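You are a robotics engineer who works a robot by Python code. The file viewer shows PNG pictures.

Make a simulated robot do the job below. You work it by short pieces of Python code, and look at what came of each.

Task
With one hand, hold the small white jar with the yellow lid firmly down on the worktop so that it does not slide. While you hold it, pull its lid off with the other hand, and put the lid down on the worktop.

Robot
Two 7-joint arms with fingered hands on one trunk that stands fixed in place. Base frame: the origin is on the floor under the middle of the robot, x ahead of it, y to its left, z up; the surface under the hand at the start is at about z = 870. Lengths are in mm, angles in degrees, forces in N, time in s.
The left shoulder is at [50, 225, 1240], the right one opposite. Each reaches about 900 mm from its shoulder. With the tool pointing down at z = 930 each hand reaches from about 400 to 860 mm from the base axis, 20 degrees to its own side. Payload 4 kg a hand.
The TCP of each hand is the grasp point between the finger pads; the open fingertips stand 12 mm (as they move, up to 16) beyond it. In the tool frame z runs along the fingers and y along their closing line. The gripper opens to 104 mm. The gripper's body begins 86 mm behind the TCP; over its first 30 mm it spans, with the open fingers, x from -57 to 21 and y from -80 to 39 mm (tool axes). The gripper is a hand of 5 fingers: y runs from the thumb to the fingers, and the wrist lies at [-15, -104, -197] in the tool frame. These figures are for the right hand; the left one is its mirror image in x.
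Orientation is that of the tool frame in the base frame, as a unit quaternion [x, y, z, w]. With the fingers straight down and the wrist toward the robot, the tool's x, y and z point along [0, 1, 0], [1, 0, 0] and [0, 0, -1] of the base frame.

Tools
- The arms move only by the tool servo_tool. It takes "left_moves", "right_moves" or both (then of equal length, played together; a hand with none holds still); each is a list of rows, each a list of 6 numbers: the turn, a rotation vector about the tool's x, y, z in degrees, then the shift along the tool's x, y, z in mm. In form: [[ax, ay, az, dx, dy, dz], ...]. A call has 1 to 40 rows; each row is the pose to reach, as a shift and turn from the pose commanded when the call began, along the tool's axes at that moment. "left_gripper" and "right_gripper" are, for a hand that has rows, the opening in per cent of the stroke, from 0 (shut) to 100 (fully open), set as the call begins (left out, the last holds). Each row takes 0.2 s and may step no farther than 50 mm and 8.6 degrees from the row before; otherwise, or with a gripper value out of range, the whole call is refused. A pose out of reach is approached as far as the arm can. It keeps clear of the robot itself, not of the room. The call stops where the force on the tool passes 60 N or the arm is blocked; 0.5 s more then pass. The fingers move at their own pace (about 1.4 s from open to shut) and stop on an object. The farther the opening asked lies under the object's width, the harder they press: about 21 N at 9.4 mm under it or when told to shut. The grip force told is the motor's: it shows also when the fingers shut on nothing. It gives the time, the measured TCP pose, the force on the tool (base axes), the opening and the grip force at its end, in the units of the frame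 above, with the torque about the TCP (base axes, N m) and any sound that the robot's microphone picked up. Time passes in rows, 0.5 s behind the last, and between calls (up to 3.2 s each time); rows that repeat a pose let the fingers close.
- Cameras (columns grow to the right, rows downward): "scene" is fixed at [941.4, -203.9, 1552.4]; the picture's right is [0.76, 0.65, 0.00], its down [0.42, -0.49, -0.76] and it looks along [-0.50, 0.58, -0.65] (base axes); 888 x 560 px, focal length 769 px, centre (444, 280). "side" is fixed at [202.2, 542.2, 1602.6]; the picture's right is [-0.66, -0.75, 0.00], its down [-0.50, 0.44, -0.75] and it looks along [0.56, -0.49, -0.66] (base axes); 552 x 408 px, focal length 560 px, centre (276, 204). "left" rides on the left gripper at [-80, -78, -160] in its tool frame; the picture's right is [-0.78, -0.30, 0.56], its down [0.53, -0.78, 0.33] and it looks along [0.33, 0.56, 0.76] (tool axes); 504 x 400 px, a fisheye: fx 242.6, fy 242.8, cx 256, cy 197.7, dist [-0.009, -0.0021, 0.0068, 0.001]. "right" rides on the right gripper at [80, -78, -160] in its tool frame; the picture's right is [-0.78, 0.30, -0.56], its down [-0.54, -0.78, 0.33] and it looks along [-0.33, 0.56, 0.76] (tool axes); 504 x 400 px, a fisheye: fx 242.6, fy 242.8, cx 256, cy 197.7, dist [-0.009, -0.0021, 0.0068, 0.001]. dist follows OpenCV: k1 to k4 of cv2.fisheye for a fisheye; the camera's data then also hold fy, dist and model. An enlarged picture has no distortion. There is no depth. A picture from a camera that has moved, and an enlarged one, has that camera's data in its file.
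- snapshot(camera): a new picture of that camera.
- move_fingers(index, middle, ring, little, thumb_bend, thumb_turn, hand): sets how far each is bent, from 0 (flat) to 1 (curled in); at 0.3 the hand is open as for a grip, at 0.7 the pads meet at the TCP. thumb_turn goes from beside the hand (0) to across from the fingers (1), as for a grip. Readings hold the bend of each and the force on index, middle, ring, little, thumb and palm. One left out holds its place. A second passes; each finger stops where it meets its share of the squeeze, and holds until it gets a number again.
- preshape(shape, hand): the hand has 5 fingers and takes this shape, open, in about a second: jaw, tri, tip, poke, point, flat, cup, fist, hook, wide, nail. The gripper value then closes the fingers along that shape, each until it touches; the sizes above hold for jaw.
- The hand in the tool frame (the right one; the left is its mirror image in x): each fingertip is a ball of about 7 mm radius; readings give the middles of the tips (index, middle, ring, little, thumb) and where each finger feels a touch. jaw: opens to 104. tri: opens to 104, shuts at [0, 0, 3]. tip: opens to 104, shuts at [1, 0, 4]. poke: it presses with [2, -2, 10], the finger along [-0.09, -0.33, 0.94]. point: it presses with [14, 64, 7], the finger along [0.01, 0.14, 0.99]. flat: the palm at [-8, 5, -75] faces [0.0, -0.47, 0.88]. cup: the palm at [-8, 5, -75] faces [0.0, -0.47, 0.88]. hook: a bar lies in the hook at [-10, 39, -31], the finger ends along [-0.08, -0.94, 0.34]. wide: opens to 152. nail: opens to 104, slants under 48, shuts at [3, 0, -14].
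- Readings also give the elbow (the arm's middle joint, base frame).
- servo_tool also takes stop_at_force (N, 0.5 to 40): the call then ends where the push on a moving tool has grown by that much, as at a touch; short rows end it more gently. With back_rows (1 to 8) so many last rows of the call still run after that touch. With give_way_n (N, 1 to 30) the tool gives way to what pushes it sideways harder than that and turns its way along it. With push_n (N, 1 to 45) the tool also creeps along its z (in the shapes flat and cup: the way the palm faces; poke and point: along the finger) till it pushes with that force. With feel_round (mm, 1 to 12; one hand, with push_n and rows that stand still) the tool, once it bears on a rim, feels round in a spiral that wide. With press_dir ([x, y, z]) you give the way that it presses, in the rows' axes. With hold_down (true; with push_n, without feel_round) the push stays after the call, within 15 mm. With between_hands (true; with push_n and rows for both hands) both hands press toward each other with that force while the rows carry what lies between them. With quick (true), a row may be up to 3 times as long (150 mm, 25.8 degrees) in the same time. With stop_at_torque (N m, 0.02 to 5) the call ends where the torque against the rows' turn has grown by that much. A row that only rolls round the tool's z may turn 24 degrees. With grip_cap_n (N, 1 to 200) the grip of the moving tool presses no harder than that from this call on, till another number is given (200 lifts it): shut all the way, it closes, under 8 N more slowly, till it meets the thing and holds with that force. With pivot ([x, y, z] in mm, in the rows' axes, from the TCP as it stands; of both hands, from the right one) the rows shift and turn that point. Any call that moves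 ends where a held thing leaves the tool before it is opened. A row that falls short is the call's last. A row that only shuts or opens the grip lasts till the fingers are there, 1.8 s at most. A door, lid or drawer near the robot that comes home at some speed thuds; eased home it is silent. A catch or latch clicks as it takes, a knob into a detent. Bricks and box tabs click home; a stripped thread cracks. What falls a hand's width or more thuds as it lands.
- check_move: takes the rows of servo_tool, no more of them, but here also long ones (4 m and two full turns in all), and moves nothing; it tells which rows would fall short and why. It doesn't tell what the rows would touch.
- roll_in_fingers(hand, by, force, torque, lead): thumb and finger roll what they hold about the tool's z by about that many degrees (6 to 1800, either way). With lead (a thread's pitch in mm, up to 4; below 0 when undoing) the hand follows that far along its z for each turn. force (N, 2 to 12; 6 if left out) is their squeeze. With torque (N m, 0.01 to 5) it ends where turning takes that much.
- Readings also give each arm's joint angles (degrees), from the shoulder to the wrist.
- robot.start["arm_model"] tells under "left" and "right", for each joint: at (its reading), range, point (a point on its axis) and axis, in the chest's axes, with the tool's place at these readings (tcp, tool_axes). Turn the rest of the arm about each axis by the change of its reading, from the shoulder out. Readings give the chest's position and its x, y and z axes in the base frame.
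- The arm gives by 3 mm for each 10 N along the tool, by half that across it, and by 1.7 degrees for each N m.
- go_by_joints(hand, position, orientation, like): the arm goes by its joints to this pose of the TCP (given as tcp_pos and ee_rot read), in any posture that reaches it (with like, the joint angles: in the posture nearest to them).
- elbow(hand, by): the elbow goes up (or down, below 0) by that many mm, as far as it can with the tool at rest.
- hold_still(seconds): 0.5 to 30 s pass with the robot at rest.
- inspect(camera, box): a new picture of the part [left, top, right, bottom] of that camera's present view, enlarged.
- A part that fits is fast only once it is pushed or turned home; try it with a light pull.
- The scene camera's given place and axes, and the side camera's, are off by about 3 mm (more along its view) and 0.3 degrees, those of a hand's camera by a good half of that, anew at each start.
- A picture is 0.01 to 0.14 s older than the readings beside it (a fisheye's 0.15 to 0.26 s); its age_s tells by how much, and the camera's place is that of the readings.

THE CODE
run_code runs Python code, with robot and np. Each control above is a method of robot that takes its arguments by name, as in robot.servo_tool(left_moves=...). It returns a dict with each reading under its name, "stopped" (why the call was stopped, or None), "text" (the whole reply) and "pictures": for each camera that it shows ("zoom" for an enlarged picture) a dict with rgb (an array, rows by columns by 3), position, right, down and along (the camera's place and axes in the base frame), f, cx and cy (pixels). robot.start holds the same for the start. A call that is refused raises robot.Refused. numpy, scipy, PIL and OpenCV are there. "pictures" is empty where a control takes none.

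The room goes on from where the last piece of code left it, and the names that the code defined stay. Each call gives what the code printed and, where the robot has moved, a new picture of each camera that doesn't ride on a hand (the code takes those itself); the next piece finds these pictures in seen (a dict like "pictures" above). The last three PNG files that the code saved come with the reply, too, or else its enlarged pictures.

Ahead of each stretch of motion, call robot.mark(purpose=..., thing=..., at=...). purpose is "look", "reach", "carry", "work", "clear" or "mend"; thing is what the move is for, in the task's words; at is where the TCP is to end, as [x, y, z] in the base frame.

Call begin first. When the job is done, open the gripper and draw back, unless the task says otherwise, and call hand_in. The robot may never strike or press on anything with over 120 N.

Request:
begin()

```text
The code runs in /workdir/runs/start0.
time_s: 0.0
left_tcp_pos: [415.6, 430.4, 1150.7]
left_ee_rot: [0.58, 0.814, 0.001, 0.0]
left_wrist_force: [-0.9, 0.5, -0.4]
left_ft_torque: [0.0, 0.03, -0.02]
left_finger_gap: 103.6
left_gripper_force: 0.1
left_shape: jaw
left_bend: [0.3, 0.3, 0.3, 0.3, 0.3, 0.97]
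left_finger forces: [0.0, 0.0, 0.0, 0.0, 0.1, 0.0]
left_fingertips: [[-5.7, 58.5, 3.3], [11.0, 58.2, 4.0], [28.0, 60.0, -0.3], [42.8, 56.7, -18.9], [0.1, -59.2, 2.2]]
left_joint angles: [-3.5, 82.0, 30.1, 127.2, 70.0, -92.7, 48.4]
left_elbow: [64.2, 573.6, 1199.9]
right_tcp_pos: [587.7, -0.3, 1175.7]
right_ee_rot: [0.581, 0.814, 0.001, 0.001]
right_wrist_force: [-0.5, 0.4, -0.8]
right_ft_torque: [-0.04, 0.0, -0.01]
right_finger_gap: 103.9
right_gripper_force: 0.2
right_shape: jaw
right_bend: [0.3, 0.3, 0.3, 0.3, 0.3, 0.97]
right_finger forces: [0.1, 0.1, 0.1, 0.1, 0.1, 0.0]
right_fingertips: [[6.5, 58.1, 3.0], [-11.0, 58.7, 4.0], [-27.6, 59.3, -0.4], [-43.1, 57.0, -18.7], [-0.1, -58.9, 1.9]]
right_joint angles: [81.4, 16.7, -55.5, 93.4, 53.4, -96.8, 42.9]
right_elbow: [389.1, -312.0, 1200.9]
chest position: [-0.0, -1.0, 1240.8]
chest axes: [[1.0, 0.0, 0.0], [0.0, 1.0, 0.0], [0.0, 0.0, 1.0]]
at 0 s; pictures: scene, side
```

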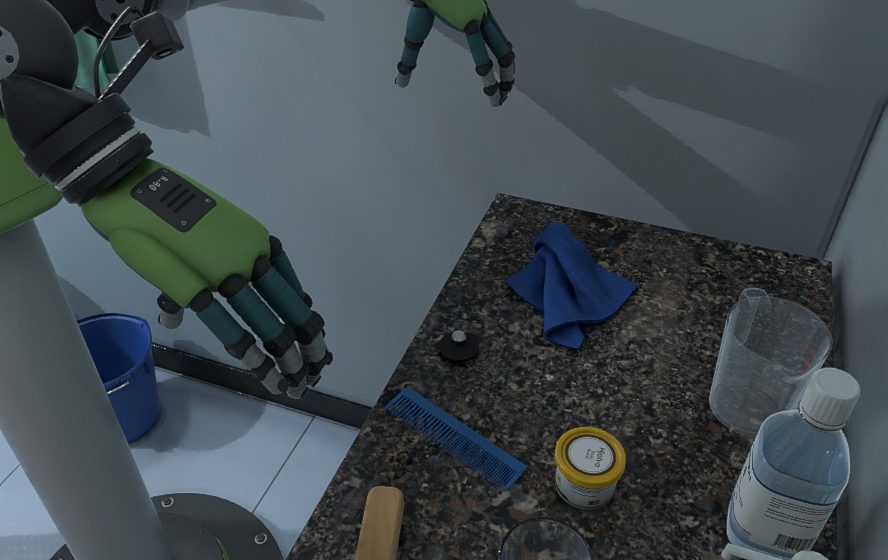

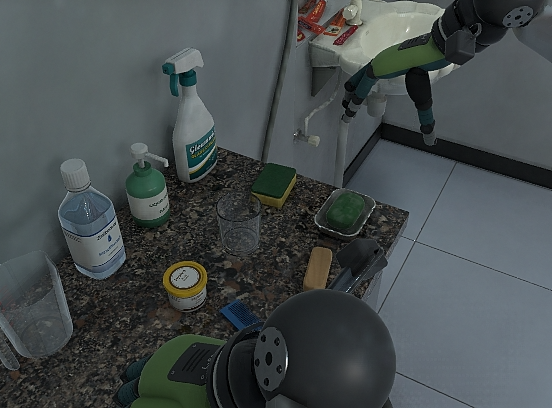

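```python
import json
print({k:(v if k not in ('pictures','text') else None) for k,v in robot.start.items()})
for k,p in robot.start['pictures'].items():
    print(k,{a:b for a,b in p.items() if a!='rgb'})
from PIL import Image
z1=robot.inspect(camera='scene',box=[520,400,668,530])
z2=robot.inspect(camera='side',box=[140,245,232,325])
for z in (z1,z2):
    p=z['pictures']['zoom']; print({a:b for a,b in p.items() if a!='rgb'},p['rgb'].shape)
```

```text
{'stopped': None, 'text': None, 'time_s': 0.0, 'left_tcp_pos': [415.6, 430.4, 1150.7], 'left_ee_rot': [0.58, 0.814, 0.001, 0.0], 'left_wrist_force': [-0.9, 0.5, -0.4], 'left_ft_torque': [0.0, 0.03, -0.02], 'left_finger_gap': 103.6, 'left_gripper_force': 0.1, 'left_shape': 'jaw', 'left_bend': [0.3, 0.3, 0.3, 0.3, 0.3, 0.97], 'left_finger forces': [0.0, 0.0, 0.0, 0.0, 0.1, 0.0], 'left_fingertips': [[-5.7, 58.5, 3.3], [11.0, 58.2, 4.0], [28.0, 60.0, -0.3], [42.8, 56.7, -18.9], [0.1, -59.2, 2.2]], 'left_joint angles': [-3.5, 82.0, 30.1, 127.2, 70.0, -92.7, 48.4], 'left_elbow': [64.2, 573.6, 1199.9], 'right_tcp_pos': [587.7, -0.3, 1175.7], 'right_ee_rot': [0.581, 0.814, 0.001, 0.001], 'right_wrist_force': [-0.5, 0.4, -0.8], 'right_ft_torque': [-0.04, 0.0, -0.01], 'right_finger_gap': 103.9, 'right_gripper_force': 0.2, 'right_shape': 'jaw', 'right_bend': [0.3, 0.3, 0.3, 0.3, 0.3, 0.97], 'right_finger forces': [0.1, 0.1, 0.1, 0.1, 0.1, 0.0], 'right_fingertips': [[6.5, 58.1, 3.0], [-11.0, 58.7, 4.0], [-27.6, 59.3, -0.4], [-43.1, 57.0, -18.7], [-0.1, -58.9, 1.9]], 'right_joint angles': [81.4, 16.7, -55.5, 93.4, 53.4, -96.8, 42.9], 'right_elbow': [389.1, -312.0, 1200.9], 'chest position': [-0.0, -1.0, 1240.8], 'chest axes': [[1.0, 0.0, 0.0], [0.0, 1.0, 0.0], [0.0, 0.0, 1.0]], 'pictures': None, 'arm_model': {'left': {'at': [-3.52, 81.97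, 30.1, 127.24, 70.0, -92.71, 48.42], 'range': [[-66.0, 170.0], [-23.0, 147.0], [-147.0, 147.0], [2.0, 144.0], [-164.0, 164.0], [-115.0, 115.0], [-172.0, 172.0]], 'point': [[50.0, 155.0, 0.0], [50.0, 225.0, 0.0], [49.1, 329.0, -14.6], [64.9, 573.0, -40.0], [151.3, 532.2, 9.3], [312.2, 410.3, 107.3], [343.5, 421.0, 63.4]], 'axis': [[0.0, -1.0, 0.0], [0.9981, 0.0, -0.0614], [0.0086, -0.9902, 0.1395], [0.448, -0.1209, -0.8858], [-0.7169, 0.5434, -0.4367], [-0.3487, -0.822, -0.4503], [-0.5691, -0.196, 0.7986]], 'slides': [False, False, False, False, False, False, False], 'tcp': [415.8, 430.1, -90.0], 'tool_axes': [[-0.3256, 0.9455, 0.0001], [0.9455, 0.3256, 0.0001], [0.0001, 0.0001, -1.0]]}, 'right': {'at': [81.37, 16.66, -55.45, 93.42, 53.43, -96.82, 42.88], 'range': [[-66.0, 170.0], [-23.0, 147.0], [-147.0, 147.0], [2.0, 144.0], [-164.0, 164.0], [-115.0, 115.0], [-172.0, 172.0]], 'point': [[50.0, -155.0, 0.0], [50.0, -225.0, 0.0], [149.5, -255.1, -15.1], [387.9, -309.5, -39.8], [434.8, -229.3, 14.2], [493.4, -48.7, 133.8], [524.8, -37.9, 89.9]], 'axis': [[0.0, -1.0, 0.0], [-0.15, 0.0, -0.9887], [0.9472, -0.2866, -0.1437], [-0.0371, -0.5433, 0.8387], [0.2614, 0.8048, 0.5329], [0.7525, -0.5157, 0.4097], [0.5692, 0.1963, -0.7984]], 'slides': [False, False, False, False, False, False, False], 'tcp': [587.4, -0.5, -63.4], 'tool_axes': [[-0.326, 0.9454, 0.0], [0.9454, 0.326, 0.0004], [0.0004, 0.0001, -1.0]]}}}
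scene {'position': array([ 941.4, -203.9, 1552.4]), 'right': array([0.76, 0.65, 0.  ]), 'down': array([ 0.4195, -0.4905, -0.7638]), 'along': array([-0.4965,  0.5805, -0.6454]), 'f': 769.3, 'cx': 444.0, 'cy': 280.0, 'age_s': 0.078}
right {'position': array([ 487.2,   50.9, 1337.5]), 'right': array([ 0.5328, -0.6368,  0.5574]), 'down': array([-0.5597, -0.7591, -0.3322]), 'along': array([ 0.6347, -0.135 , -0.7609]), 'f': 242.6, 'cx': 256.0, 'cy': 197.7, 'fy': 242.8, 'dist': array([-0.009 , -0.0021,  0.0068,  0.001 ]), 'model': 'fisheye', 'age_s': 0.244}
left {'position': array([ 368. ,  331.2, 1309. ]), 'right': array([-0.0271, -0.8312, -0.5552]), 'down': array([-0.9085,  0.2521, -0.3332]), 'along': array([ 0.4169,  0.4953, -0.7621]), 'f': 242.6, 'cx': 256.0, 'cy': 197.7, 'fy': 242.8, 'dist': array([-0.009 , -0.0021,  0.0068,  0.001 ]), 'model': 'fisheye', 'age_s': 0.217}
side {'position': array([ 202.2,  542.2, 1602.6]), 'right': array([-0.6592, -0.7519,  0.    ]), 'down': array([-0.4989,  0.4374, -0.7482]), 'along': array([ 0.5626, -0.4933, -0.6634]), 'f': 560.5, 'cx': 276.0, 'cy': 204.0, 'age_s': 0.075}
{'position': array([ 941.4, -203.9, 1552.4]), 'right': array([0.76, 0.65, 0.  ]), 'down': array([ 0.4195, -0.4905, -0.7638]), 'along': array([-0.4965,  0.5805, -0.6454]), 'f': 3313.9, 'cx': -202.2, 'cy': -516.9, 'age_s': 0.078} (560, 888, 3)
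{'position': array([ 202.2,  542.2, 1602.6]), 'right': array([-0.6592, -0.7519,  0.    ]), 'down': array([-0.4989,  0.4374, -0.7482]), 'along': array([ 0.5626, -0.4933, -0.6634]), 'f': 2858.5, 'cx': 735.0, 'cy': -209.1, 'age_s': 0.075} (408, 552, 3)
at 0 s; pictures: 002_zoom.png, 003_zoom.png
```

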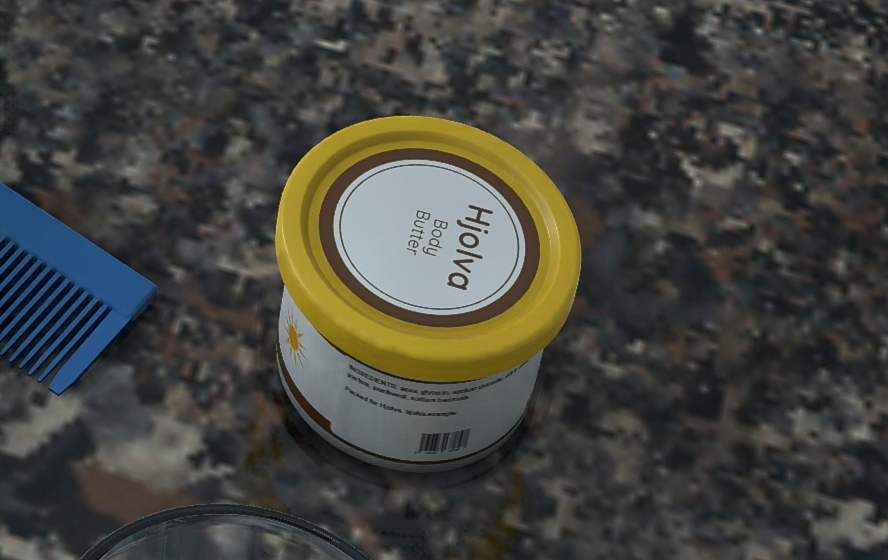

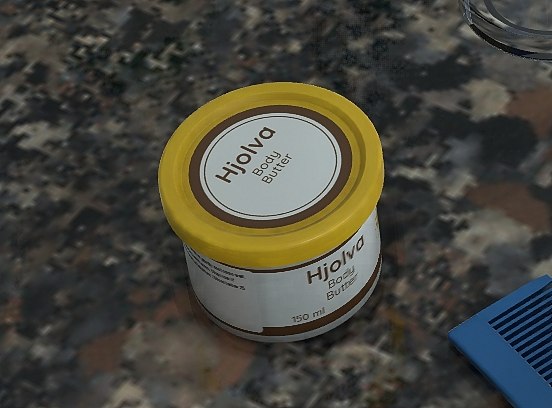

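```python
import cv2
from scipy.spatial.transform import Rotation as Rot
def ray(p,u,v):
    if p.get('model')=='fisheye':
        K=np.array([[p['f'],0,p['cx']],[0,p['fy'],p['cy']],[0,0,1]])
        xy=cv2.fisheye.undistortPoints(np.array([[[u,v]]],float),K,np.array(p['dist'],float))[0,0]
        x,y=xy
    else:
        x,y=(u-p['cx'])/p['f'],(v-p['cy'])/p['f']
    d=p['along']+x*p['right']+y*p['down']
    return np.array(p['position'],float),d/np.linalg.norm(d)
def proj(p,P):
    P=np.atleast_2d(P)-p['position']
    c=np.stack([P@p['right'],P@p['down'],P@p['along']],1)
    if p.get('model')=='fisheye':
        K=np.array([[p['f'],0,p['cx']],[0,p['fy'],p['cy']],[0,0,1]])
        return cv2.fisheye.projectPoints(c[None],np.zeros(3),np.zeros(3),K,np.array(p['dist'],float))[0][0]
    return np.stack([p['cx']+p['f']*c[:,0]/c[:,2],p['cy']+p['f']*c[:,1]/c[:,2]],1)
def onz(p,u,v,z):
    o,d=ray(p,u,v); return o+d*(z-o[2])/d[2]
def tri(rs):
    A=np.zeros((3,3));b=np.zeros(3)
    for o,d in rs:
        M=np.eye(3)-np.outer(d,d);A+=M;b+=M@o
    P=np.linalg.solve(A,b)
    return P,[np.linalg.norm(np.cross(P-o,d)) for o,d in rs]
Z1=z1['pictures']['zoom'];Z2=z2['pictures']['zoom']
print(tri([ray(Z1,429,236),ray(Z2,270,166)]))
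S=robot.start['pictures']
for k in ('left','right'):
    Image.fromarray(S[k]['rgb']).resize((1008,800),Image.LANCZOS).save(f'{k}0.png')
Image.fromarray(S['side']['rgb']).resize((1104,816),Image.LANCZOS).save('side0.png')
```

```text
(array([743.98258702, 258.40874444, 916.92352565]), [np.float64(2.5979603599915415), np.float64(2.597960359991475)])
at 0 s; pictures: left0.png, right0.png, side0.png
```

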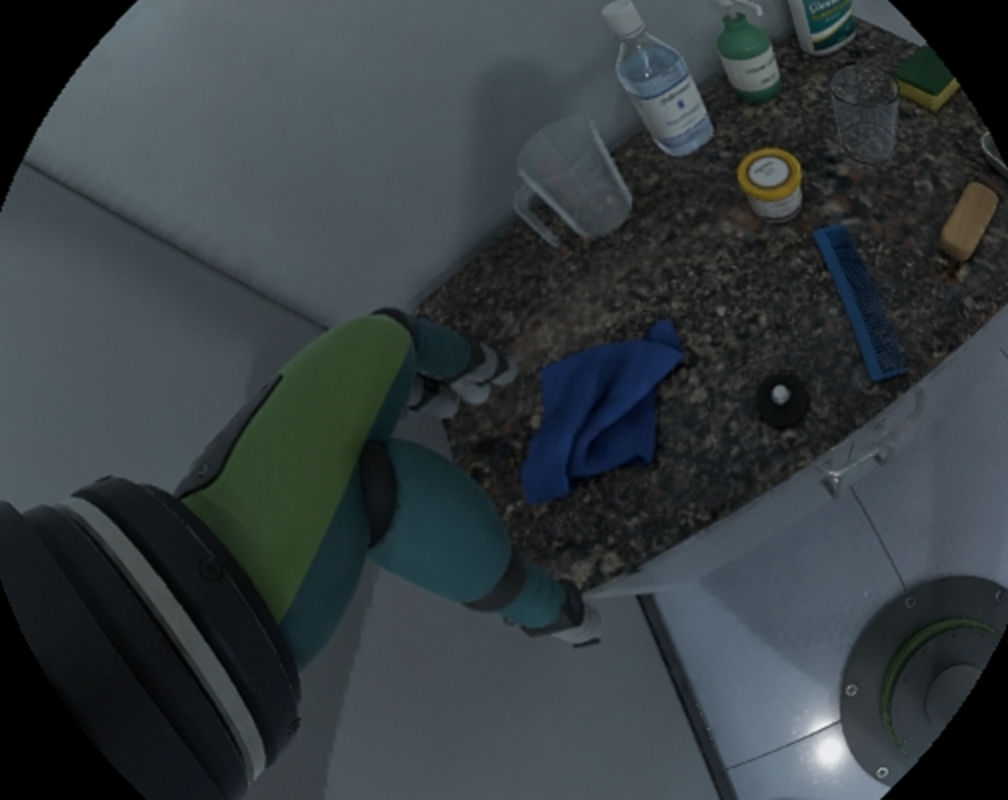

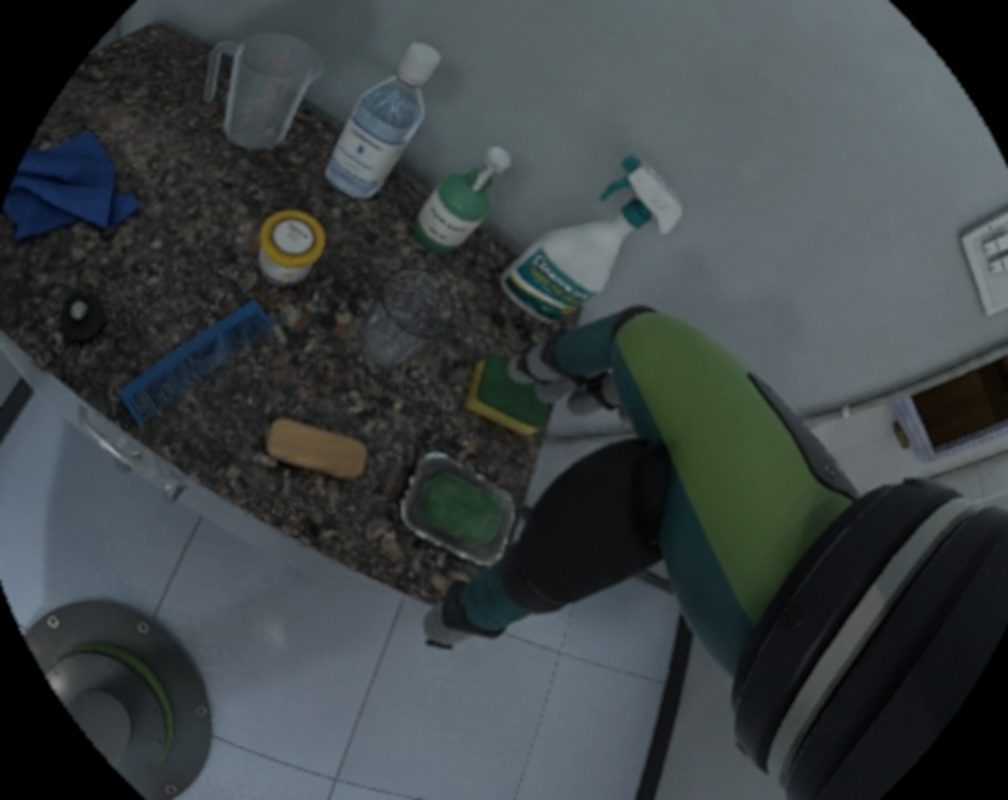

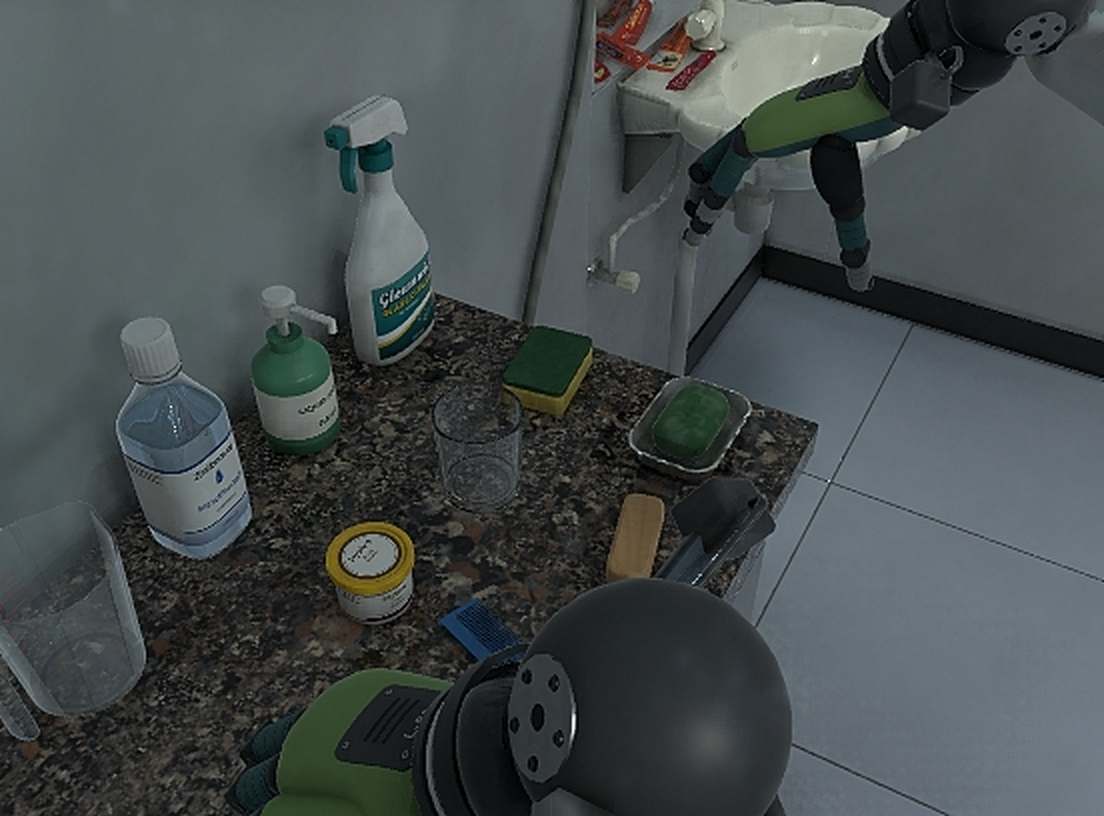

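```python
z3=robot.inspect(camera='left',box=[355,65,415,120])
z4=robot.inspect(camera='right',box=[116,95,176,150])
Z3=z3['pictures']['zoom'];Z4=z4['pictures']['zoom']
for p in (Z3,Z4): print({a:b for a,b in p.items() if a!='rgb'},p['rgb'].shape)
sc,sd,cl,cr=S['scene'],S['side'],S['left'],S['right']
def show(name,lst):
    P,e=tri([ray(p,u,v) for p,u,v in lst]); print(name,P.round(1),np.round(e,1))
show('plug top',[(sc,459,336),(cl,390,197),(cr,39.5,155)])
show('mouthwash cap',[(sc,836,383),(sd,73,165),(cl,310,6),(cr,211,27)])
show('comb corner a',[(sc,527,467),(sd,221,310),(cl,407,116),(cr,127,151)])
show('comb corner b',[(sc,506,491),(sd,237,299.5),(cl,421,112),(cr,137,162)])
show('comb c',[(sc,407,387),(cl,436,190),(cr,60,196)])
show('table corner L',[(sc,497,194),(cl,288,299)])
show('table corner R',[(sd,409,212),(cr,245,313)])
show('pump',[(sd,139,148),(cr,250,79)])
show('glass rim',[(sd,238,206),(cl,432,46),(cr,207,151)])
show('glass base',[(sd,240,241),(cl,434,72),(cr,196,169)])
show('brush',[(sd,319,266),(cl,485,109),(cr,159,224)])
for n,(u,v) in dict(jugbase=(750,400),clothtip=(578,348),cloth2=(638,286),cloth3=(508,282),cloth4=(556,222),back=(830,262)).items(): print(n,onz(sc,u,v,870).round())
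for n,(u,v) in dict(jugbase=(45,335),mw=(100,258),soap=(151,212),spray=(197,168),sponge=(274,192),dish=(345,218)).items(): print(n,onz(sd,u,v,870).round())
```

```text
{'position': array([ 368. ,  331.2, 1309. ]), 'right': array([-0.0271, -0.8312, -0.5552]), 'down': array([-0.9085,  0.2521, -0.3332]), 'along': array([ 0.4169,  0.4953, -0.7621]), 'f': 1153.5, 'cx': -519.6, 'cy': 882.3, 'age_s': 0.217} (504, 504, 3)
{'position': array([ 487.2,   50.9, 1337.5]), 'right': array([ 0.5328, -0.6368,  0.5574]), 'down': array([-0.5597, -0.7591, -0.3322]), 'along': array([ 0.6347, -0.135 , -0.7609]), 'f': 1409.4, 'cx': 993.5, 'cy': 761.9, 'age_s': 0.244} (504, 504, 3)
plug top [518.1 323.3 895.2] [3.7 1.  3. ]
mouthwash cap [ 907.7  329.2 1082.8] [1.1 3.2 4.5 3.4]
comb corner a [686.  234.5 872.6] [3.3 2.1 2.7 2.9]
comb corner b [687.6 199.8 870.4] [5.8 2.9 2.3 4.9]
comb c [513.9 233.9 875.3] [4.  1.2 3.3]
table corner L [382.1 541.2 920.5] [19.2 19.2]
table corner R [ 649.3 -201.7  848.7] [0.9 0.9]
pump [ 956.6  197.9 1030.2] [1.3 1.3]
glass rim [781.9 118.4 960.6] [2.9 3.3 0.9]
glass base [790.3 113.8 871.9] [1.8 2.5 2.9]
brush [630.6  70.9 902.9] [0.  0.7 0.8]
jugbase [826. 477. 870.]
clothtip [628. 419. 870.]
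cloth2 [625. 572. 870.]
cloth3 [486. 464. 870.]
cloth4 [457. 623. 870.]
back [805. 794. 870.]
jugbase [829. 471. 870.]
mw [921. 328. 870.]
soap [966. 195. 870.]
spray [1021.   48.  870.]
sponge [854. -24. 870.]
dish [706. -75. 870.]
at 0 s; pictures: 004_zoom.png, 005_zoom.png
```

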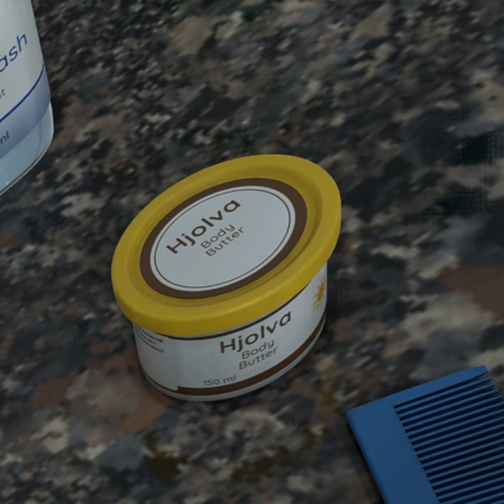

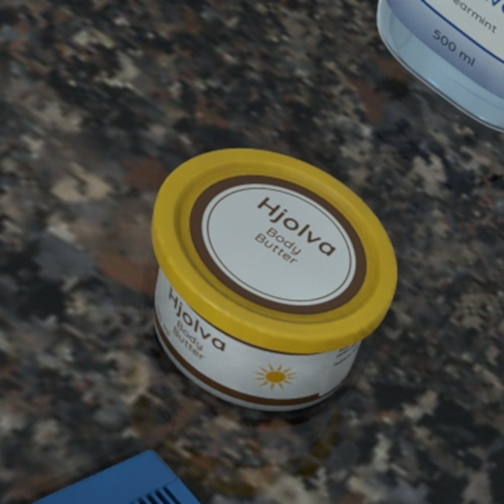

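```python
from scipy.optimize import least_squares
Zs=[Z1,Z2,Z3,Z4]
def ymask(p):
    hsv=cv2.cvtColor(p['rgb'],cv2.COLOR_RGB2HSV)
    m=((hsv[...,0]>20)&(hsv[...,0]<34)&(hsv[...,1]>150)&(hsv[...,2]>60)).astype(np.uint8)
    m=cv2.morphologyEx(m,cv2.MORPH_OPEN,np.ones((3,3)))
    cs,_=cv2.findContours(m,cv2.RETR_EXTERNAL,cv2.CHAIN_APPROX_NONE)
    return max(cs,key=cv2.contourArea)[:,0,:].astype(float)
def wdisc(p,c):
    hsv=cv2.cvtColor(p['rgb'],cv2.COLOR_RGB2HSV)
    mm=np.zeros(hsv.shape[:2],np.uint8);cv2.fillPoly(mm,[c.astype(np.int32)],1)
    m=((hsv[...,1]<60)&(hsv[...,2]>85)&(mm>0)).astype(np.uint8)
    m=cv2.morphologyEx(m,cv2.MORPH_CLOSE,np.ones((5,5)))
    cs,_=cv2.findContours(m,cv2.RETR_EXTERNAL,cv2.CHAIN_APPROX_NONE)
    return max(cs,key=cv2.contourArea)[:,0,:].astype(float)
C=[ymask(p) for p in Zs]; W=[wdisc(p,c) for p,c in zip(Zs,C)]
rs=[]
for p,w in zip(Zs,W):
    e=cv2.fitEllipse(w.astype(np.float32)); print(e); rs.append(ray(p,*e[0]))
P,e=tri(rs);print(P,e)
for i in range(4):
    for j in range(i): print(i,j,tri([rs[i],rs[j]]))
th=np.linspace(0,2*np.pi,180,endpoint=False)
def circ(cx,cy,z,r): return np.stack([cx+r*np.cos(th),cy+r*np.sin(th),np.full_like(th,z)],1)
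# per view: disc centre at z=P[2]; then lid outline relative
for p,c,w in zip(Zs,C,W):
    pts=np.array([onz(p,u,v,P[2]) for u,v in w])[:,:2]
    r=least_squares(lambda x:np.linalg.norm(pts-x[:2],axis=1)-x[2],[*P[:2],20]); cx,cy,rw=r.x
    def res(x):
        R,zt,zb=x
        q=np.vstack([proj(p,circ(cx,cy,zt-1.5,R)),proj(p,circ(cx,cy,zt,R-1.5)),proj(p,circ(cx,cy,zb,R))]).astype(np.float32)
        h=cv2.convexHull(q)
        return np.array([cv2.pointPolygonTest(h,(float(a),float(b)),True) for a,b in c[::5]])
    f=least_squares(res,[37,P[2]+2,P[2]-9],diff_step=1e-4,loss='soft_l1')
    print(round(cx,1),round(cy,1),round(rw,1),f.x.round(1),np.std(f.fun).round(2))
```

```text
((428.7356872558594, 236.75616455078125), (150.73915100097656, 195.18321228027344), 107.03893280029297)
((270.03662109375, 165.984130859375), (104.65126037597656, 142.58041381835938), 78.58283233642578)
((222.24671936035156, 238.05197143554688), (90.00672149658203, 154.7215576171875), 64.64442443847656)
((278.30841064453125, 244.19793701171875), (110.23674774169922, 162.8483428955078), 115.64136505126953)
[744.07933323 258.46204049 920.12787113] [np.float64(4.1321809720090314), np.float64(2.5336219818790937), np.float64(2.501916958010208), np.float64(3.4765210565886298)]
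1 0 (array([744.0402987 , 258.31700894, 916.79522816]), [np.float64(2.6447099462898644), np.float64(2.6447099462897166)])
2 0 (array([744.24486035, 255.09563877, 920.38083934]), [np.float64(1.6241091482173604), np.float64(1.6241091482172973)])
2 1 (array([755.07005171, 255.00123853, 908.45499179]), [np.float64(1.826872028700914), np.float64(1.8268720287005358)])
3 0 (array([743.48297727, 258.38109885, 919.83474448]), [np.float64(3.7671346759148134), np.float64(3.7671346759148157)])
3 1 (array([743.84594249, 261.53309917, 921.1437983 ]), [np.float64(0.6870168833391196), np.float64(0.6870168833392729)])
3 2 (array([739.54585756, 257.85260945, 927.87851475]), [np.float64(0.8600195868053307), np.float64(0.8600195868048132)])
743.2 254.0 22.1 [ 34.5 921.9 912.6] 0.5
744.1 260.9 21.9 [ 34.4 921.9 912.6] 0.34
746.4 256.7 22.1 [ 34.5 922.  912.8] 0.54
746.0 262.2 22.4 [ 34.9 922.  912.4] 0.65
at 0 s; pictures: none, as the robot has not moved
```

```python
cen=[(743.2,254.0),(744.1,260.9),(746.4,256.7),(746.0,262.2)]
ims=[]
for p,(cx,cy) in zip(Zs,cen):
    im=p['rgb'].copy()
    im=np.clip((im/255.)**0.7*255,0,255).astype(np.uint8)
    for z,r,col in [(871,31,(255,0,0)),(912.5,34.5,(0,255,0)),(905,31.5,(0,255,255))]:
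        for u,v in proj(p,circ(cx,cy,z,r))[::3]: cv2.circle(im,(int(round(u)),int(round(v))),1,col,-1)
    u,v=proj(p,[cx,cy,900])[0]
    s=int(p['f']/np.linalg.norm(p['position']-[cx,cy,900])*62)
    M=np.array([[350/s,0,350-u*350/s],[0,350/s,350-v*350/s]])
    ims.append(cv2.warpAffine(im,M,(700,700),flags=cv2.INTER_CUBIC))
Image.fromarray(np.vstack([np.hstack(ims[:2]),np.hstack(ims[2:])])).save('ov.png')
```

```text
at 0 s; pictures: ov.png
```

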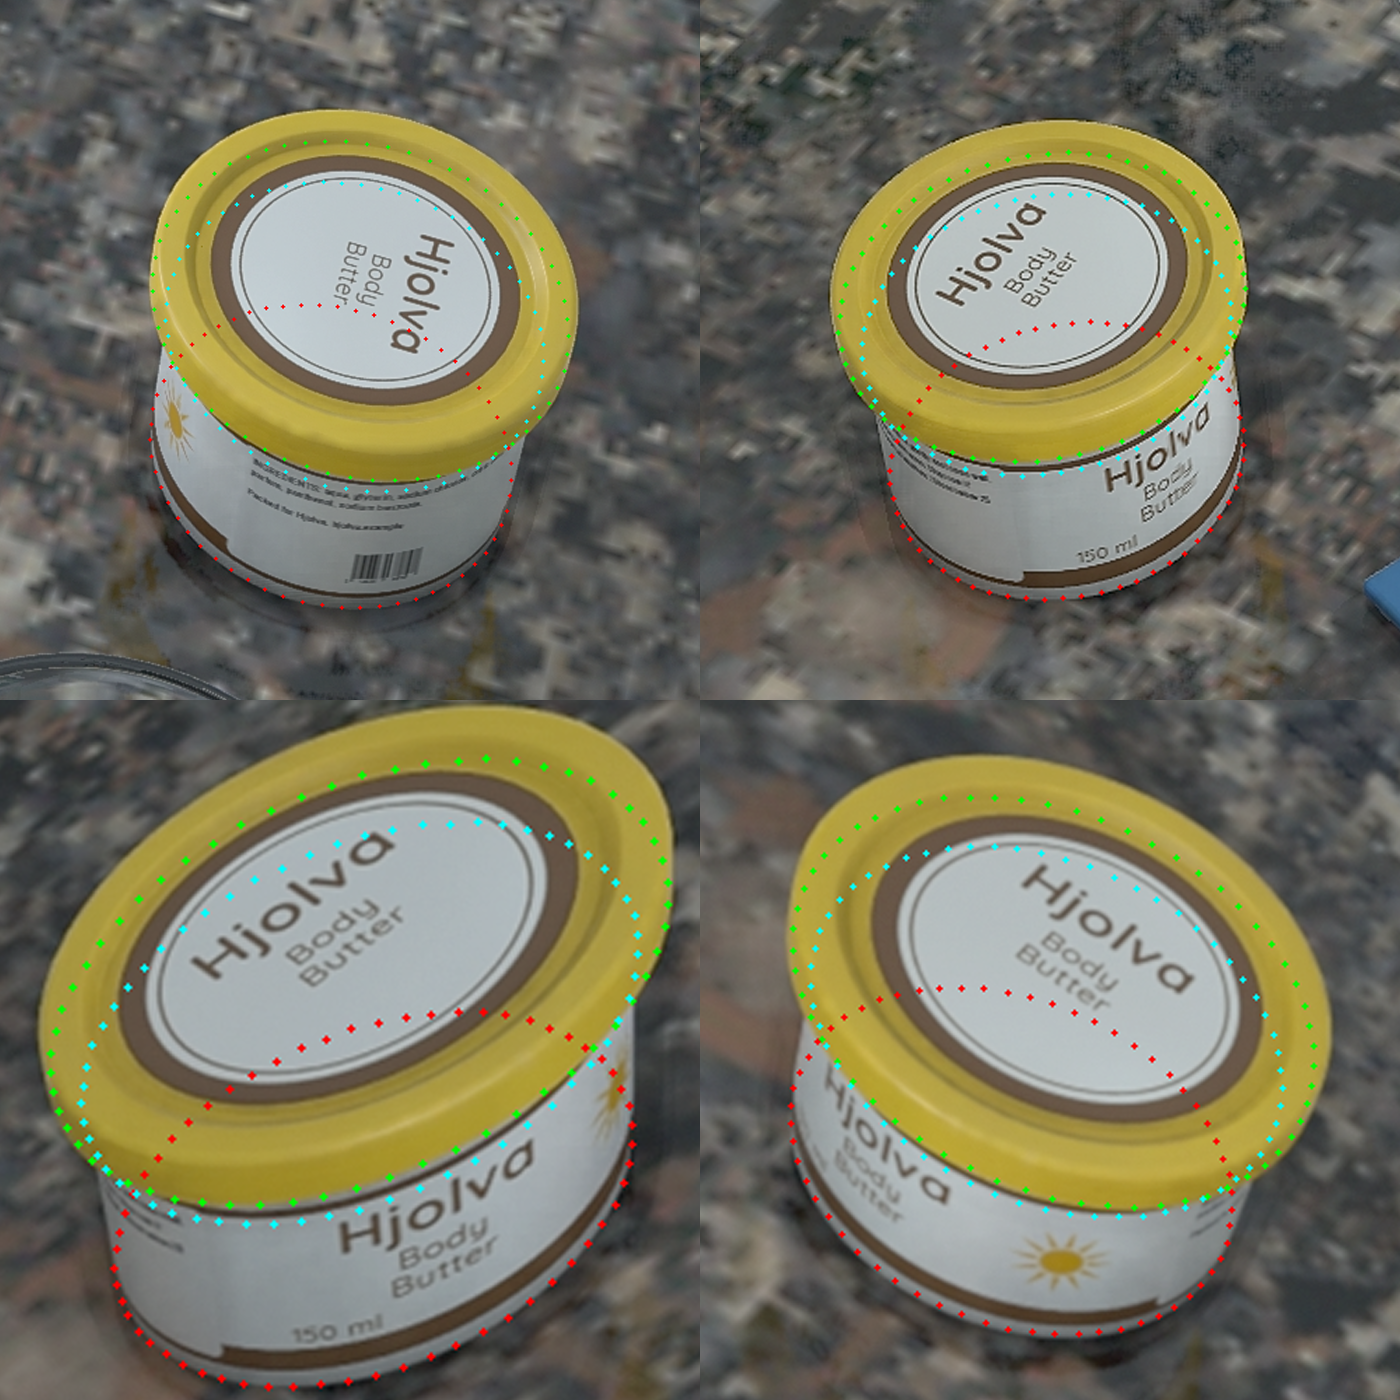

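```python
AM=robot.start['arm_model']
CH=np.array([0,0,1240.])
def fk(side,q,links=False):
    m=AM[side]; R=np.eye(3); t=np.zeros(3); pts=[]
    for i in range(7):
        a=np.array(m['axis'][i]);a=a/np.linalg.norm(a); p=np.array(m['point'][i])
        pts.append(R@p+t+CH)
        Ri=Rot.from_rotvec(a*np.radians(q[i]-m['at'][i])).as_matrix()
        t=R@(p-Ri@p)+t; R=R@Ri
    P=R@np.array(m['tcp'])+t+CH; A=R@np.array(m['tool_axes']).T
    return (P,A,np.array(pts)) if links else (P,A)
for side in ('left','right'):
    q=np.array(AM[side]['at'])
    P,A,pts=fk(side,q,True)
    print(side,P,(A.T@(pts[5]-P)).round(1),(A.T@(pts[6]-P)).round(1), A.T@np.array(AM[side]['axis'][6]))
    for e in (2,5,10,15,20,25,30,40,60):
        q[3]=e;P,A,pts=fk(side,q,True);print(e,np.linalg.norm(pts[5]-pts[1]).round(1),end='; ')
    print()
J=np.array([744.5,258.5,895])
print(np.linalg.norm(J-[50,-225,1240]),np.linalg.norm(J-[50,225,1240]))
```

```text
left [ 415.8  430.1 1150. ] [  15.  -104.4 -197.3] [  15.   -71.3 -153.4] [ 6.0820000e-05 -6.0182179e-01 -7.9867651e-01]
2 680.7; 5 681.2; 10 681.0; 15 679.5; 20 676.7; 25 672.6; 30 667.3; 40 652.8; 60 609.1; 
right [ 5.8740e+02 -5.0000e-01  1.1766e+03] [ -14.9 -104.5 -197.2] [ -15.   -71.3 -153.3] [2.2820000e-05 6.0179612e-01 7.9864731e-01]
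2 680.6; 5 681.1; 10 680.9; 15 679.4; 20 676.6; 25 672.5; 30 667.2; 40 652.7; 60 608.9; 
913.8531063579092 776.1942411535916
at 0 s; pictures: none, as the robot has not moved
```

```python
h1=robot.inspect(camera='scene',box=[0,0,380,420])['pictures']['zoom']
h2=robot.inspect(camera='side',box=[330,0,552,165])['pictures']['zoom']
h3=robot.inspect(camera='scene',box=[130,220,370,410])['pictures']['zoom']
for p in (h1,h2,h3): print(p['rgb'].shape,p['f'],p['cx'],p['cy'])
for n,p in (('h1',h1),('h2',h2),('h3',h3)):
    im=np.clip((p['rgb']/255.)**0.6*255,0,255).astype(np.uint8)
    k=2 if n=='h2' else 1.5
    Image.fromarray(im).resize((int(im.shape[1]*k),int(im.shape[0]*k)),Image.LANCZOS).save(n+'.png')
```

```text
(560, 888, 3) 1025.7 592.0 373.3
(408, 552, 3) 1385.9 -130.5 504.4
(560, 888, 3) 2267.4 1015.8 176.8
at 0 s; pictures: h1.png, h2.png, h3.png
```

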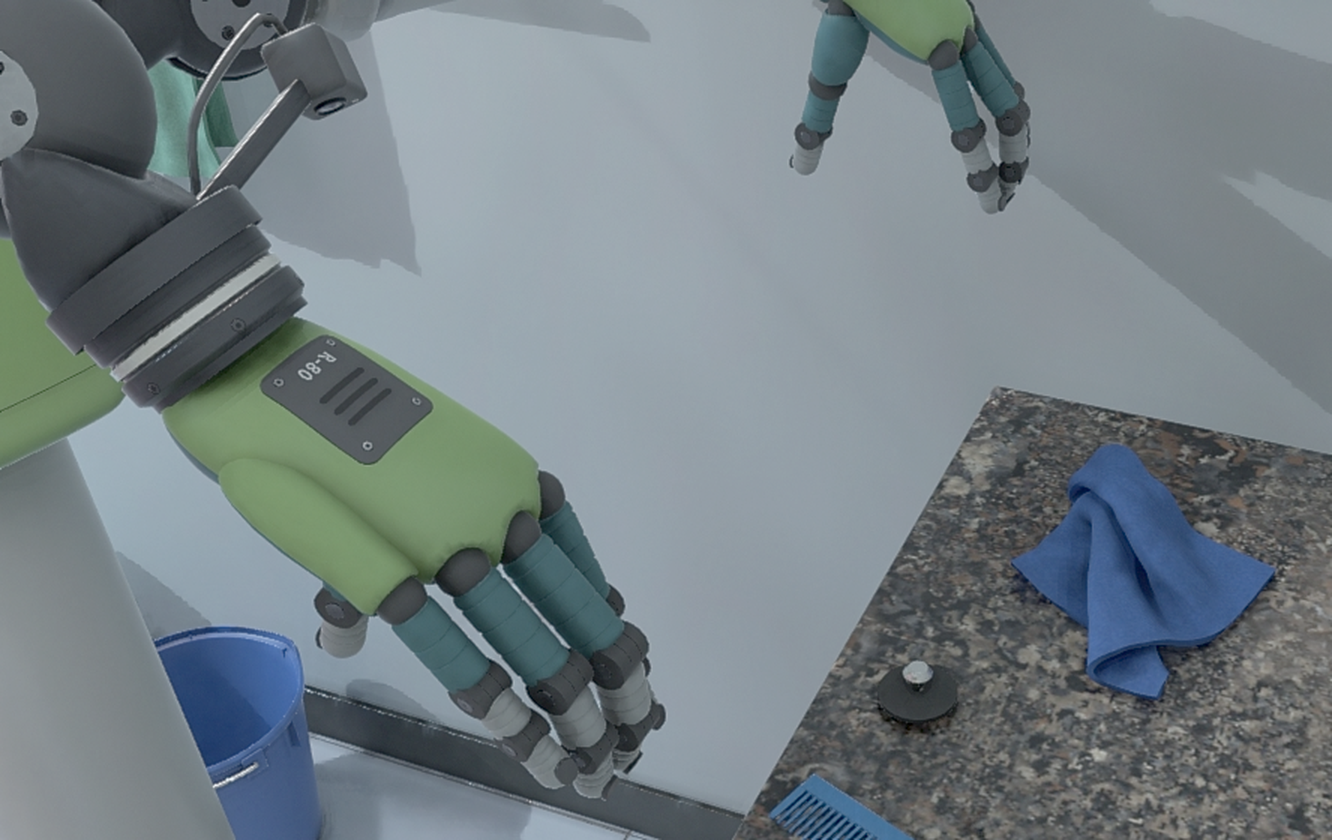

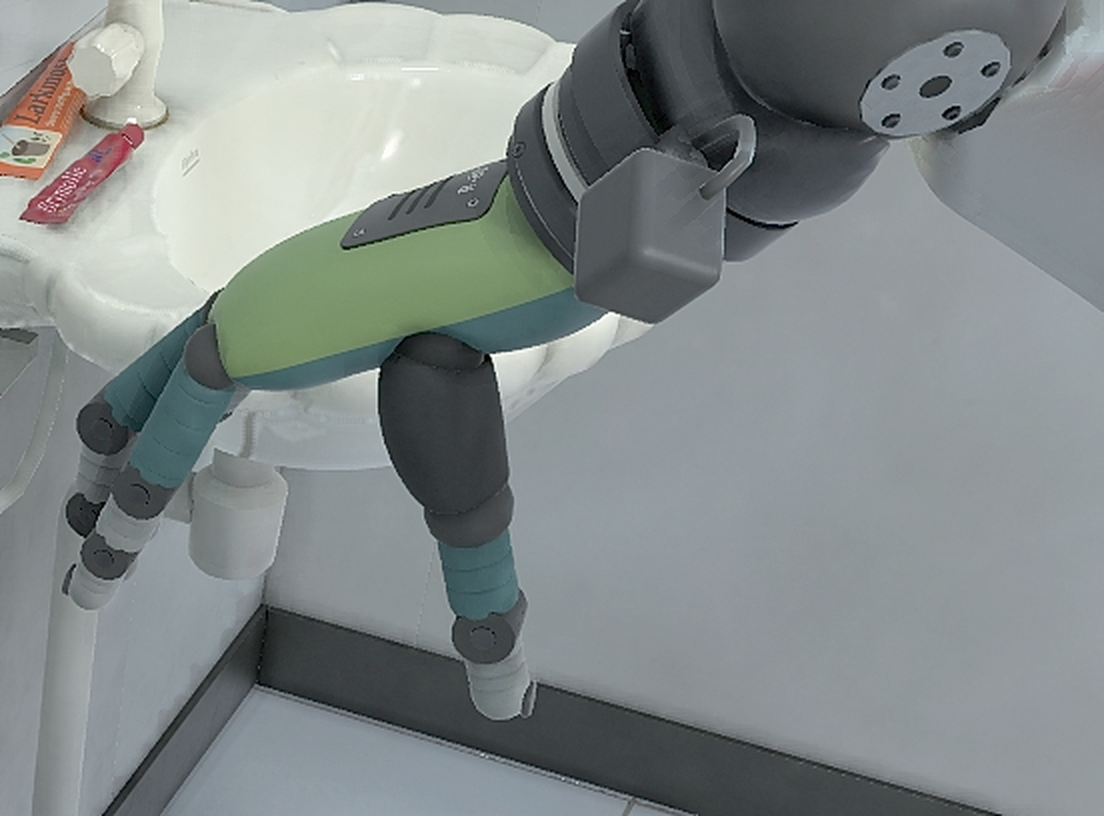

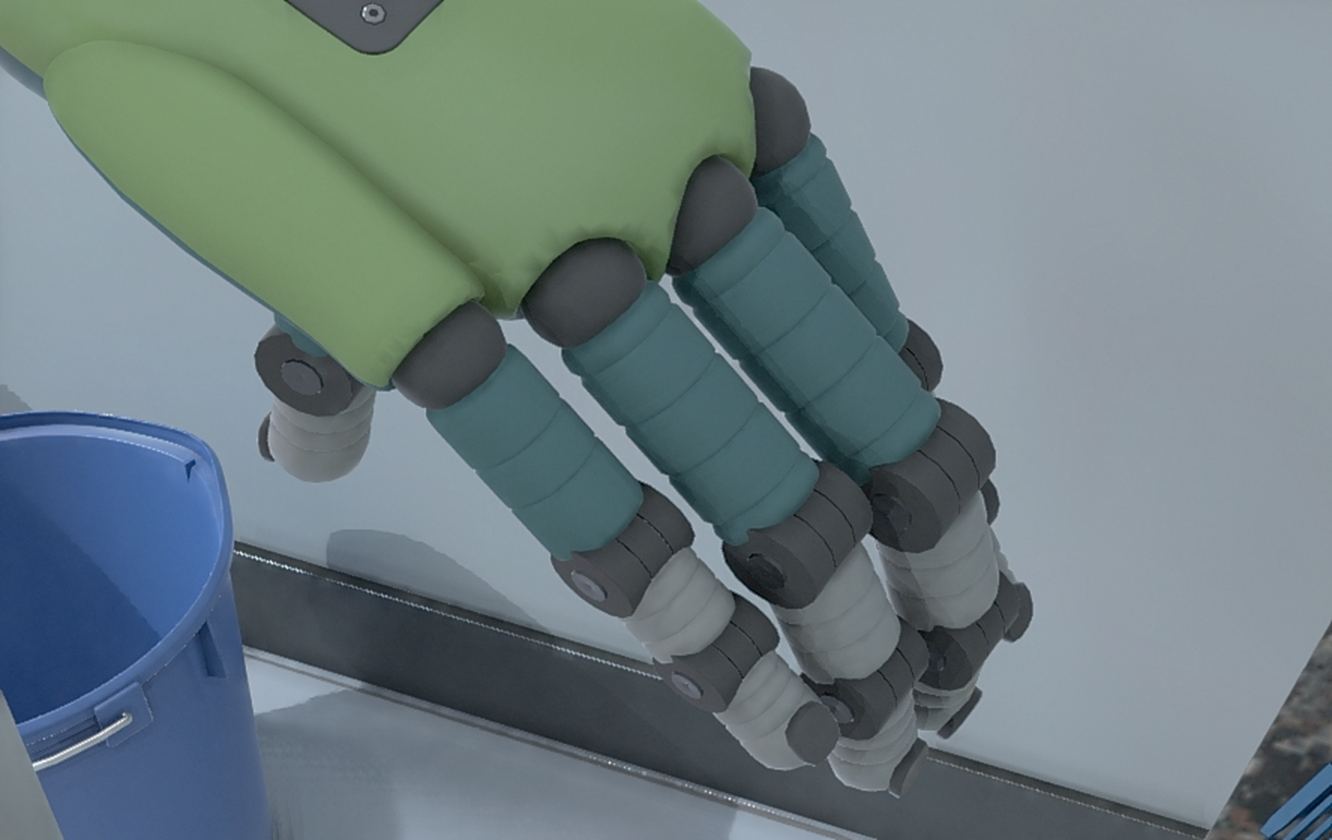

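```python
st=robot.start
def pose(r,side): return np.array(r[side+'_tcp_pos'],float),Rot.from_quat(r[side+'_ee_rot']).as_matrix()
PR,AR=pose(st,'right');PL,AL=pose(st,'left')
def onx(p,u,v,x,P,A):
    o,d=ray(p,u,v);o=A.T@(o-P);d=A.T@d
    return o+d*(x-o[0])/d[0]
for n,u,v,x in [('iM',210,355,13),('iP',140,492,10),('iD',107,553,8),('iT',91,588,6),('mP',103,425,-9),('mD',88,510,-10),('tB',440,355,3),('tM',468,515,2),('tI',487,632,1),('tT',497,693,0),('cam',650,235,84)]:
    print(n,onx(h2,u/2,v/2,x,PR,AR).round(1))
for n,u,v,x in [('lM',450,355,-48),('lP',622,550,-45),('lD',715,655,-44),('lT',778,725,-43),('rM',585,290,-29),('rP',795,535,-28.5),('rD',870,685,-28),('rT',872,750,-28),('mM',712,212,-8),('mP',930,475,-9.5),('iM',775,120,13)]:
    print(n,onx(h3,u/1.5,v/1.5,x,PR,AR).round(1))
for n,u,v,x in [('iM',944,55,-13),('iP',968,137,-10),('iD',983,180,-8),('iT',990,200,-6),('tM',825,82,-2),('tI',812,133,-1),('tT',805,160,0)]:
    print('L',n,onx(h1,u/1.5,v/1.5,x,PL,AL).round(1))
P,e=tri([ray(h1,315/1.5,72/1.5),ray(h2,325,117)]);print('cam',(AR.T@(P-PR)).round(1),e)
def row(P,A,Pt,At):
    return list(np.degrees(Rot.from_matrix(A.T@At).as_rotvec()))+list(A.T@(Pt-P))
def Rright(az,phi,roll=0):
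    # az: azimuth of tool z, phi: pitch below level, roll about z (positive: thumb side lower)
    a,f=np.radians([az,phi])
    z=np.array([np.cos(a)*np.cos(f),np.sin(a)*np.cos(f),-np.sin(f)])
    y=np.array([np.sin(a),-np.cos(a),0]);x=np.cross(y,z)
    return np.stack([x,y,z],1)@Rot.from_euler('z',-roll,degrees=True).as_matrix()
for y0 in (0,10,15,20,25):
    A=Rright(72,38);Pt=np.array([744.5,258.5,899])-A@[0,y0,5]
    w=Pt+A@[-15,-104.4,-197.3]
    r=robot.check_move(right_moves=[row(PR,AR,Pt,A)])
    print(y0,np.linalg.norm(w-[50,-225,1240]).round(1),r['text'])
```

```text
iM [ 13.   29.1 -76.7]
iP [ 10.   45.1 -29.5]
iD [ 8.  53.6 -6.3]
iT [ 6.  58.   7.9]
mP [ -9.   65.2 -35. ]
mD [-10.   67.6  -6.4]
tB [  3.  -27.6 -87.4]
tM [  2.  -42.3 -44.8]
tI [  1.  -53.3 -11.6]
tT [  0.  -59.2   6.7]
cam [  84.   -86.1 -168.4]
lM [-48.   13.6 -78. ]
lP [-45.   31.6 -45.6]
lD [-44.   42.6 -28. ]
lT [-43.   50.1 -15.6]
rM [-29.   21.6 -76.7]
rP [-28.5  48.  -39.2]
rD [-28.   55.7 -11. ]
rT [-28.   53.9   3.8]
mM [ -8.   28.5 -76.4]
mP [ -9.5  58.8 -37.7]
iM [ 13.   26.  -76.8]
L iM [-13.   23.8 -76.8]
L iP [-10.   37.9 -31.3]
L iD [-8.  47.  -6.3]
L iT [-6.  51.   6.3]
L tM [ -2.  -51.1 -46. ]
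L tI [ -1.  -60.8 -13.3]
L tT [  0.  -66.4   5. ]
cam [  83.1  -87.9 -169.9] [np.float64(2.425059465989009), np.float64(2.425059465988849)]
0 688.0 right hand would fall short: row 1 (row 1: the arm would meet the robot's body; short by 16.0 mm and 2.0 degrees; no clear posture reaches the last pose from here)
right fingertips at the last pose, as now bent (base frame): [[799.0, 243.0, 905.0], [797.0, 233.0, 891.0], [793.0, 220.0, 880.0], [783.0, 198.0, 880.0], [686.0, 274.0, 901.0]]
10 682.1 right hand would fall short: row 1 (row 1: the arm would meet the robot's body; short by 9.0 mm and 1.0 degrees; no clear posture reaches the last pose from here)
right fingertips at the last pose, as now bent (base frame): [[790.0, 246.0, 905.0], [788.0, 236.0, 891.0], [783.0, 223.0, 880.0], [774.0, 201.0, 880.0], [677.0, 277.0, 901.0]]
15 679.2 right hand would fall short: row 1 (row 1: the arm would meet the robot's body; short by 7.0 mm and 1.0 degrees; no clear posture reaches the last pose from here)
right fingertips at the last pose, as now bent (base frame): [[785.0, 247.0, 905.0], [783.0, 238.0, 891.0], [779.0, 225.0, 880.0], [769.0, 202.0, 880.0], [672.0, 279.0, 901.0]]
20 676.4 right hand would fall short: row 1 (row 1: the arm would meet the robot's body; short by 4.0 mm and 1.0 degrees; no clear posture reaches the last pose from here)
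right fingertips at the last pose, as now bent (base frame): [[780.0, 249.0, 905.0], [778.0, 239.0, 891.0], [774.0, 226.0, 880.0], [764.0, 204.0, 880.0], [667.0, 280.0, 901.0]]
25 673.5 every row is in reach
right fingertips at the last pose, as now bent (base frame): [[775.0, 250.0, 905.0], [773.0, 241.0, 891.0], [769.0, 228.0, 880.0], [760.0, 205.0, 880.0], [663.0, 282.0, 901.0]]
at 0 s; pictures: scene, side
```

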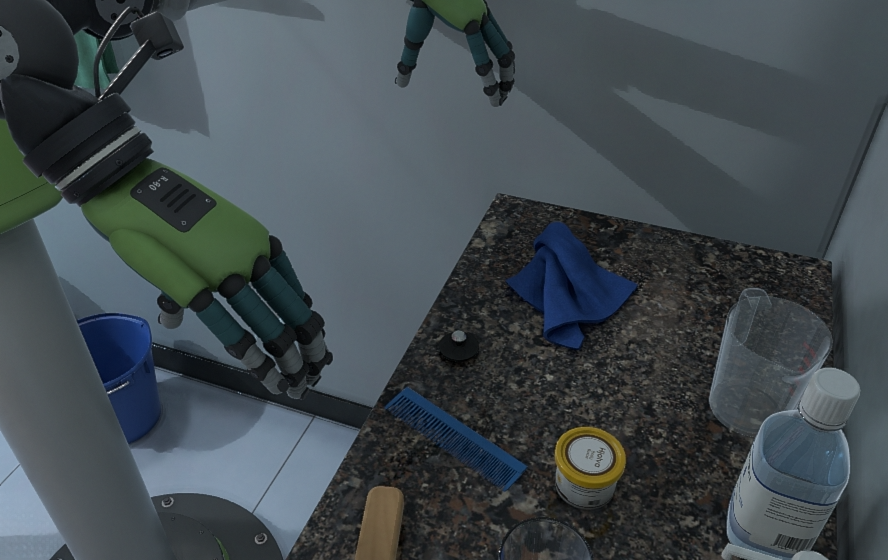

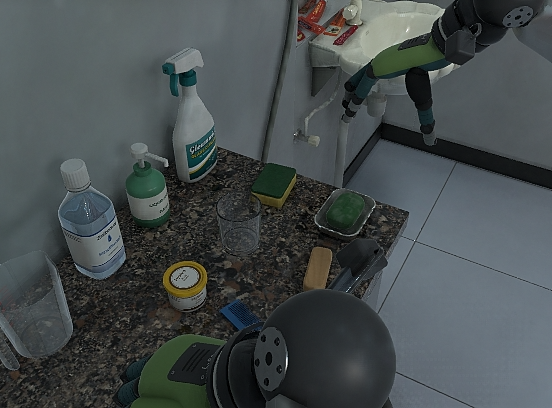

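```python
import re
SR=np.array([50,-225,1240.])
def chk(side,P,A,Pt,At):
    t=robot.check_move(**{side+'_moves':[row(P,A,Pt,At)]})['text'].split('\n')[0]
    return t
for az in (62,68,74,80,86):
  for phi in (32,40):
    A=Rright(az,phi);Pt=np.array([744.5,258.5,899])-A@[0,10,5]
    w=Pt+A@[-15,-104.4,-197.3];d=w-SR
    t=chk('right',PR,AR,Pt,A)
    print(az,phi,np.linalg.norm(d).round(1),np.degrees(np.arctan2(d[1],d[0])).round(1),t[36:150])
```

```text
62 32 680.8 36.6 row 1: the arm would meet the robot's body; short by 14.0 mm and 3.0 degrees; no clear posture reaches the last po
62 40 685.2 37.2 row 1: the arm would meet the robot's body; short by 19.0 mm and 3.0 degrees; no clear posture reaches the last po
68 32 679.7 34.6 row 1: the arm would meet the robot's body; short by 8.0 mm and 1.0 degrees; no clear posture reaches the last pos
68 40 683.1 35.4 row 1: the arm would meet the robot's body; short by 13.0 mm and 2.0 degrees; no clear posture reaches the last po
74 32 681.4 32.6 row 1: the arm would meet the robot's body; short by 7.0 mm and 1.0 degrees; no clear posture reaches the last pos
74 40 683.7 33.5 row 1: the arm is stretched; short by 10.0 mm and 1.0 degrees; no clear posture reaches the last pose from here)
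80 32 686.0 30.7 row 1: the arm is stretched; short by 8.0 mm and 1.0 degrees; no clear posture reaches the last pose from here)
80 40 687.0 31.7 row 1: the arm is stretched; short by 11.0 mm and 2.0 degrees; no clear posture reaches the last pose from here)
86 32 693.4 28.8 row 1: the arm would meet the robot's body; short by 17.0 mm and 3.0 degrees; no clear posture reaches the last po
86 40 693.0 29.9 row 1: the arm is stretched; short by 17.0 mm and 2.0 degrees; no clear posture reaches the last pose from here)
at 0 s; pictures: scene, side
```

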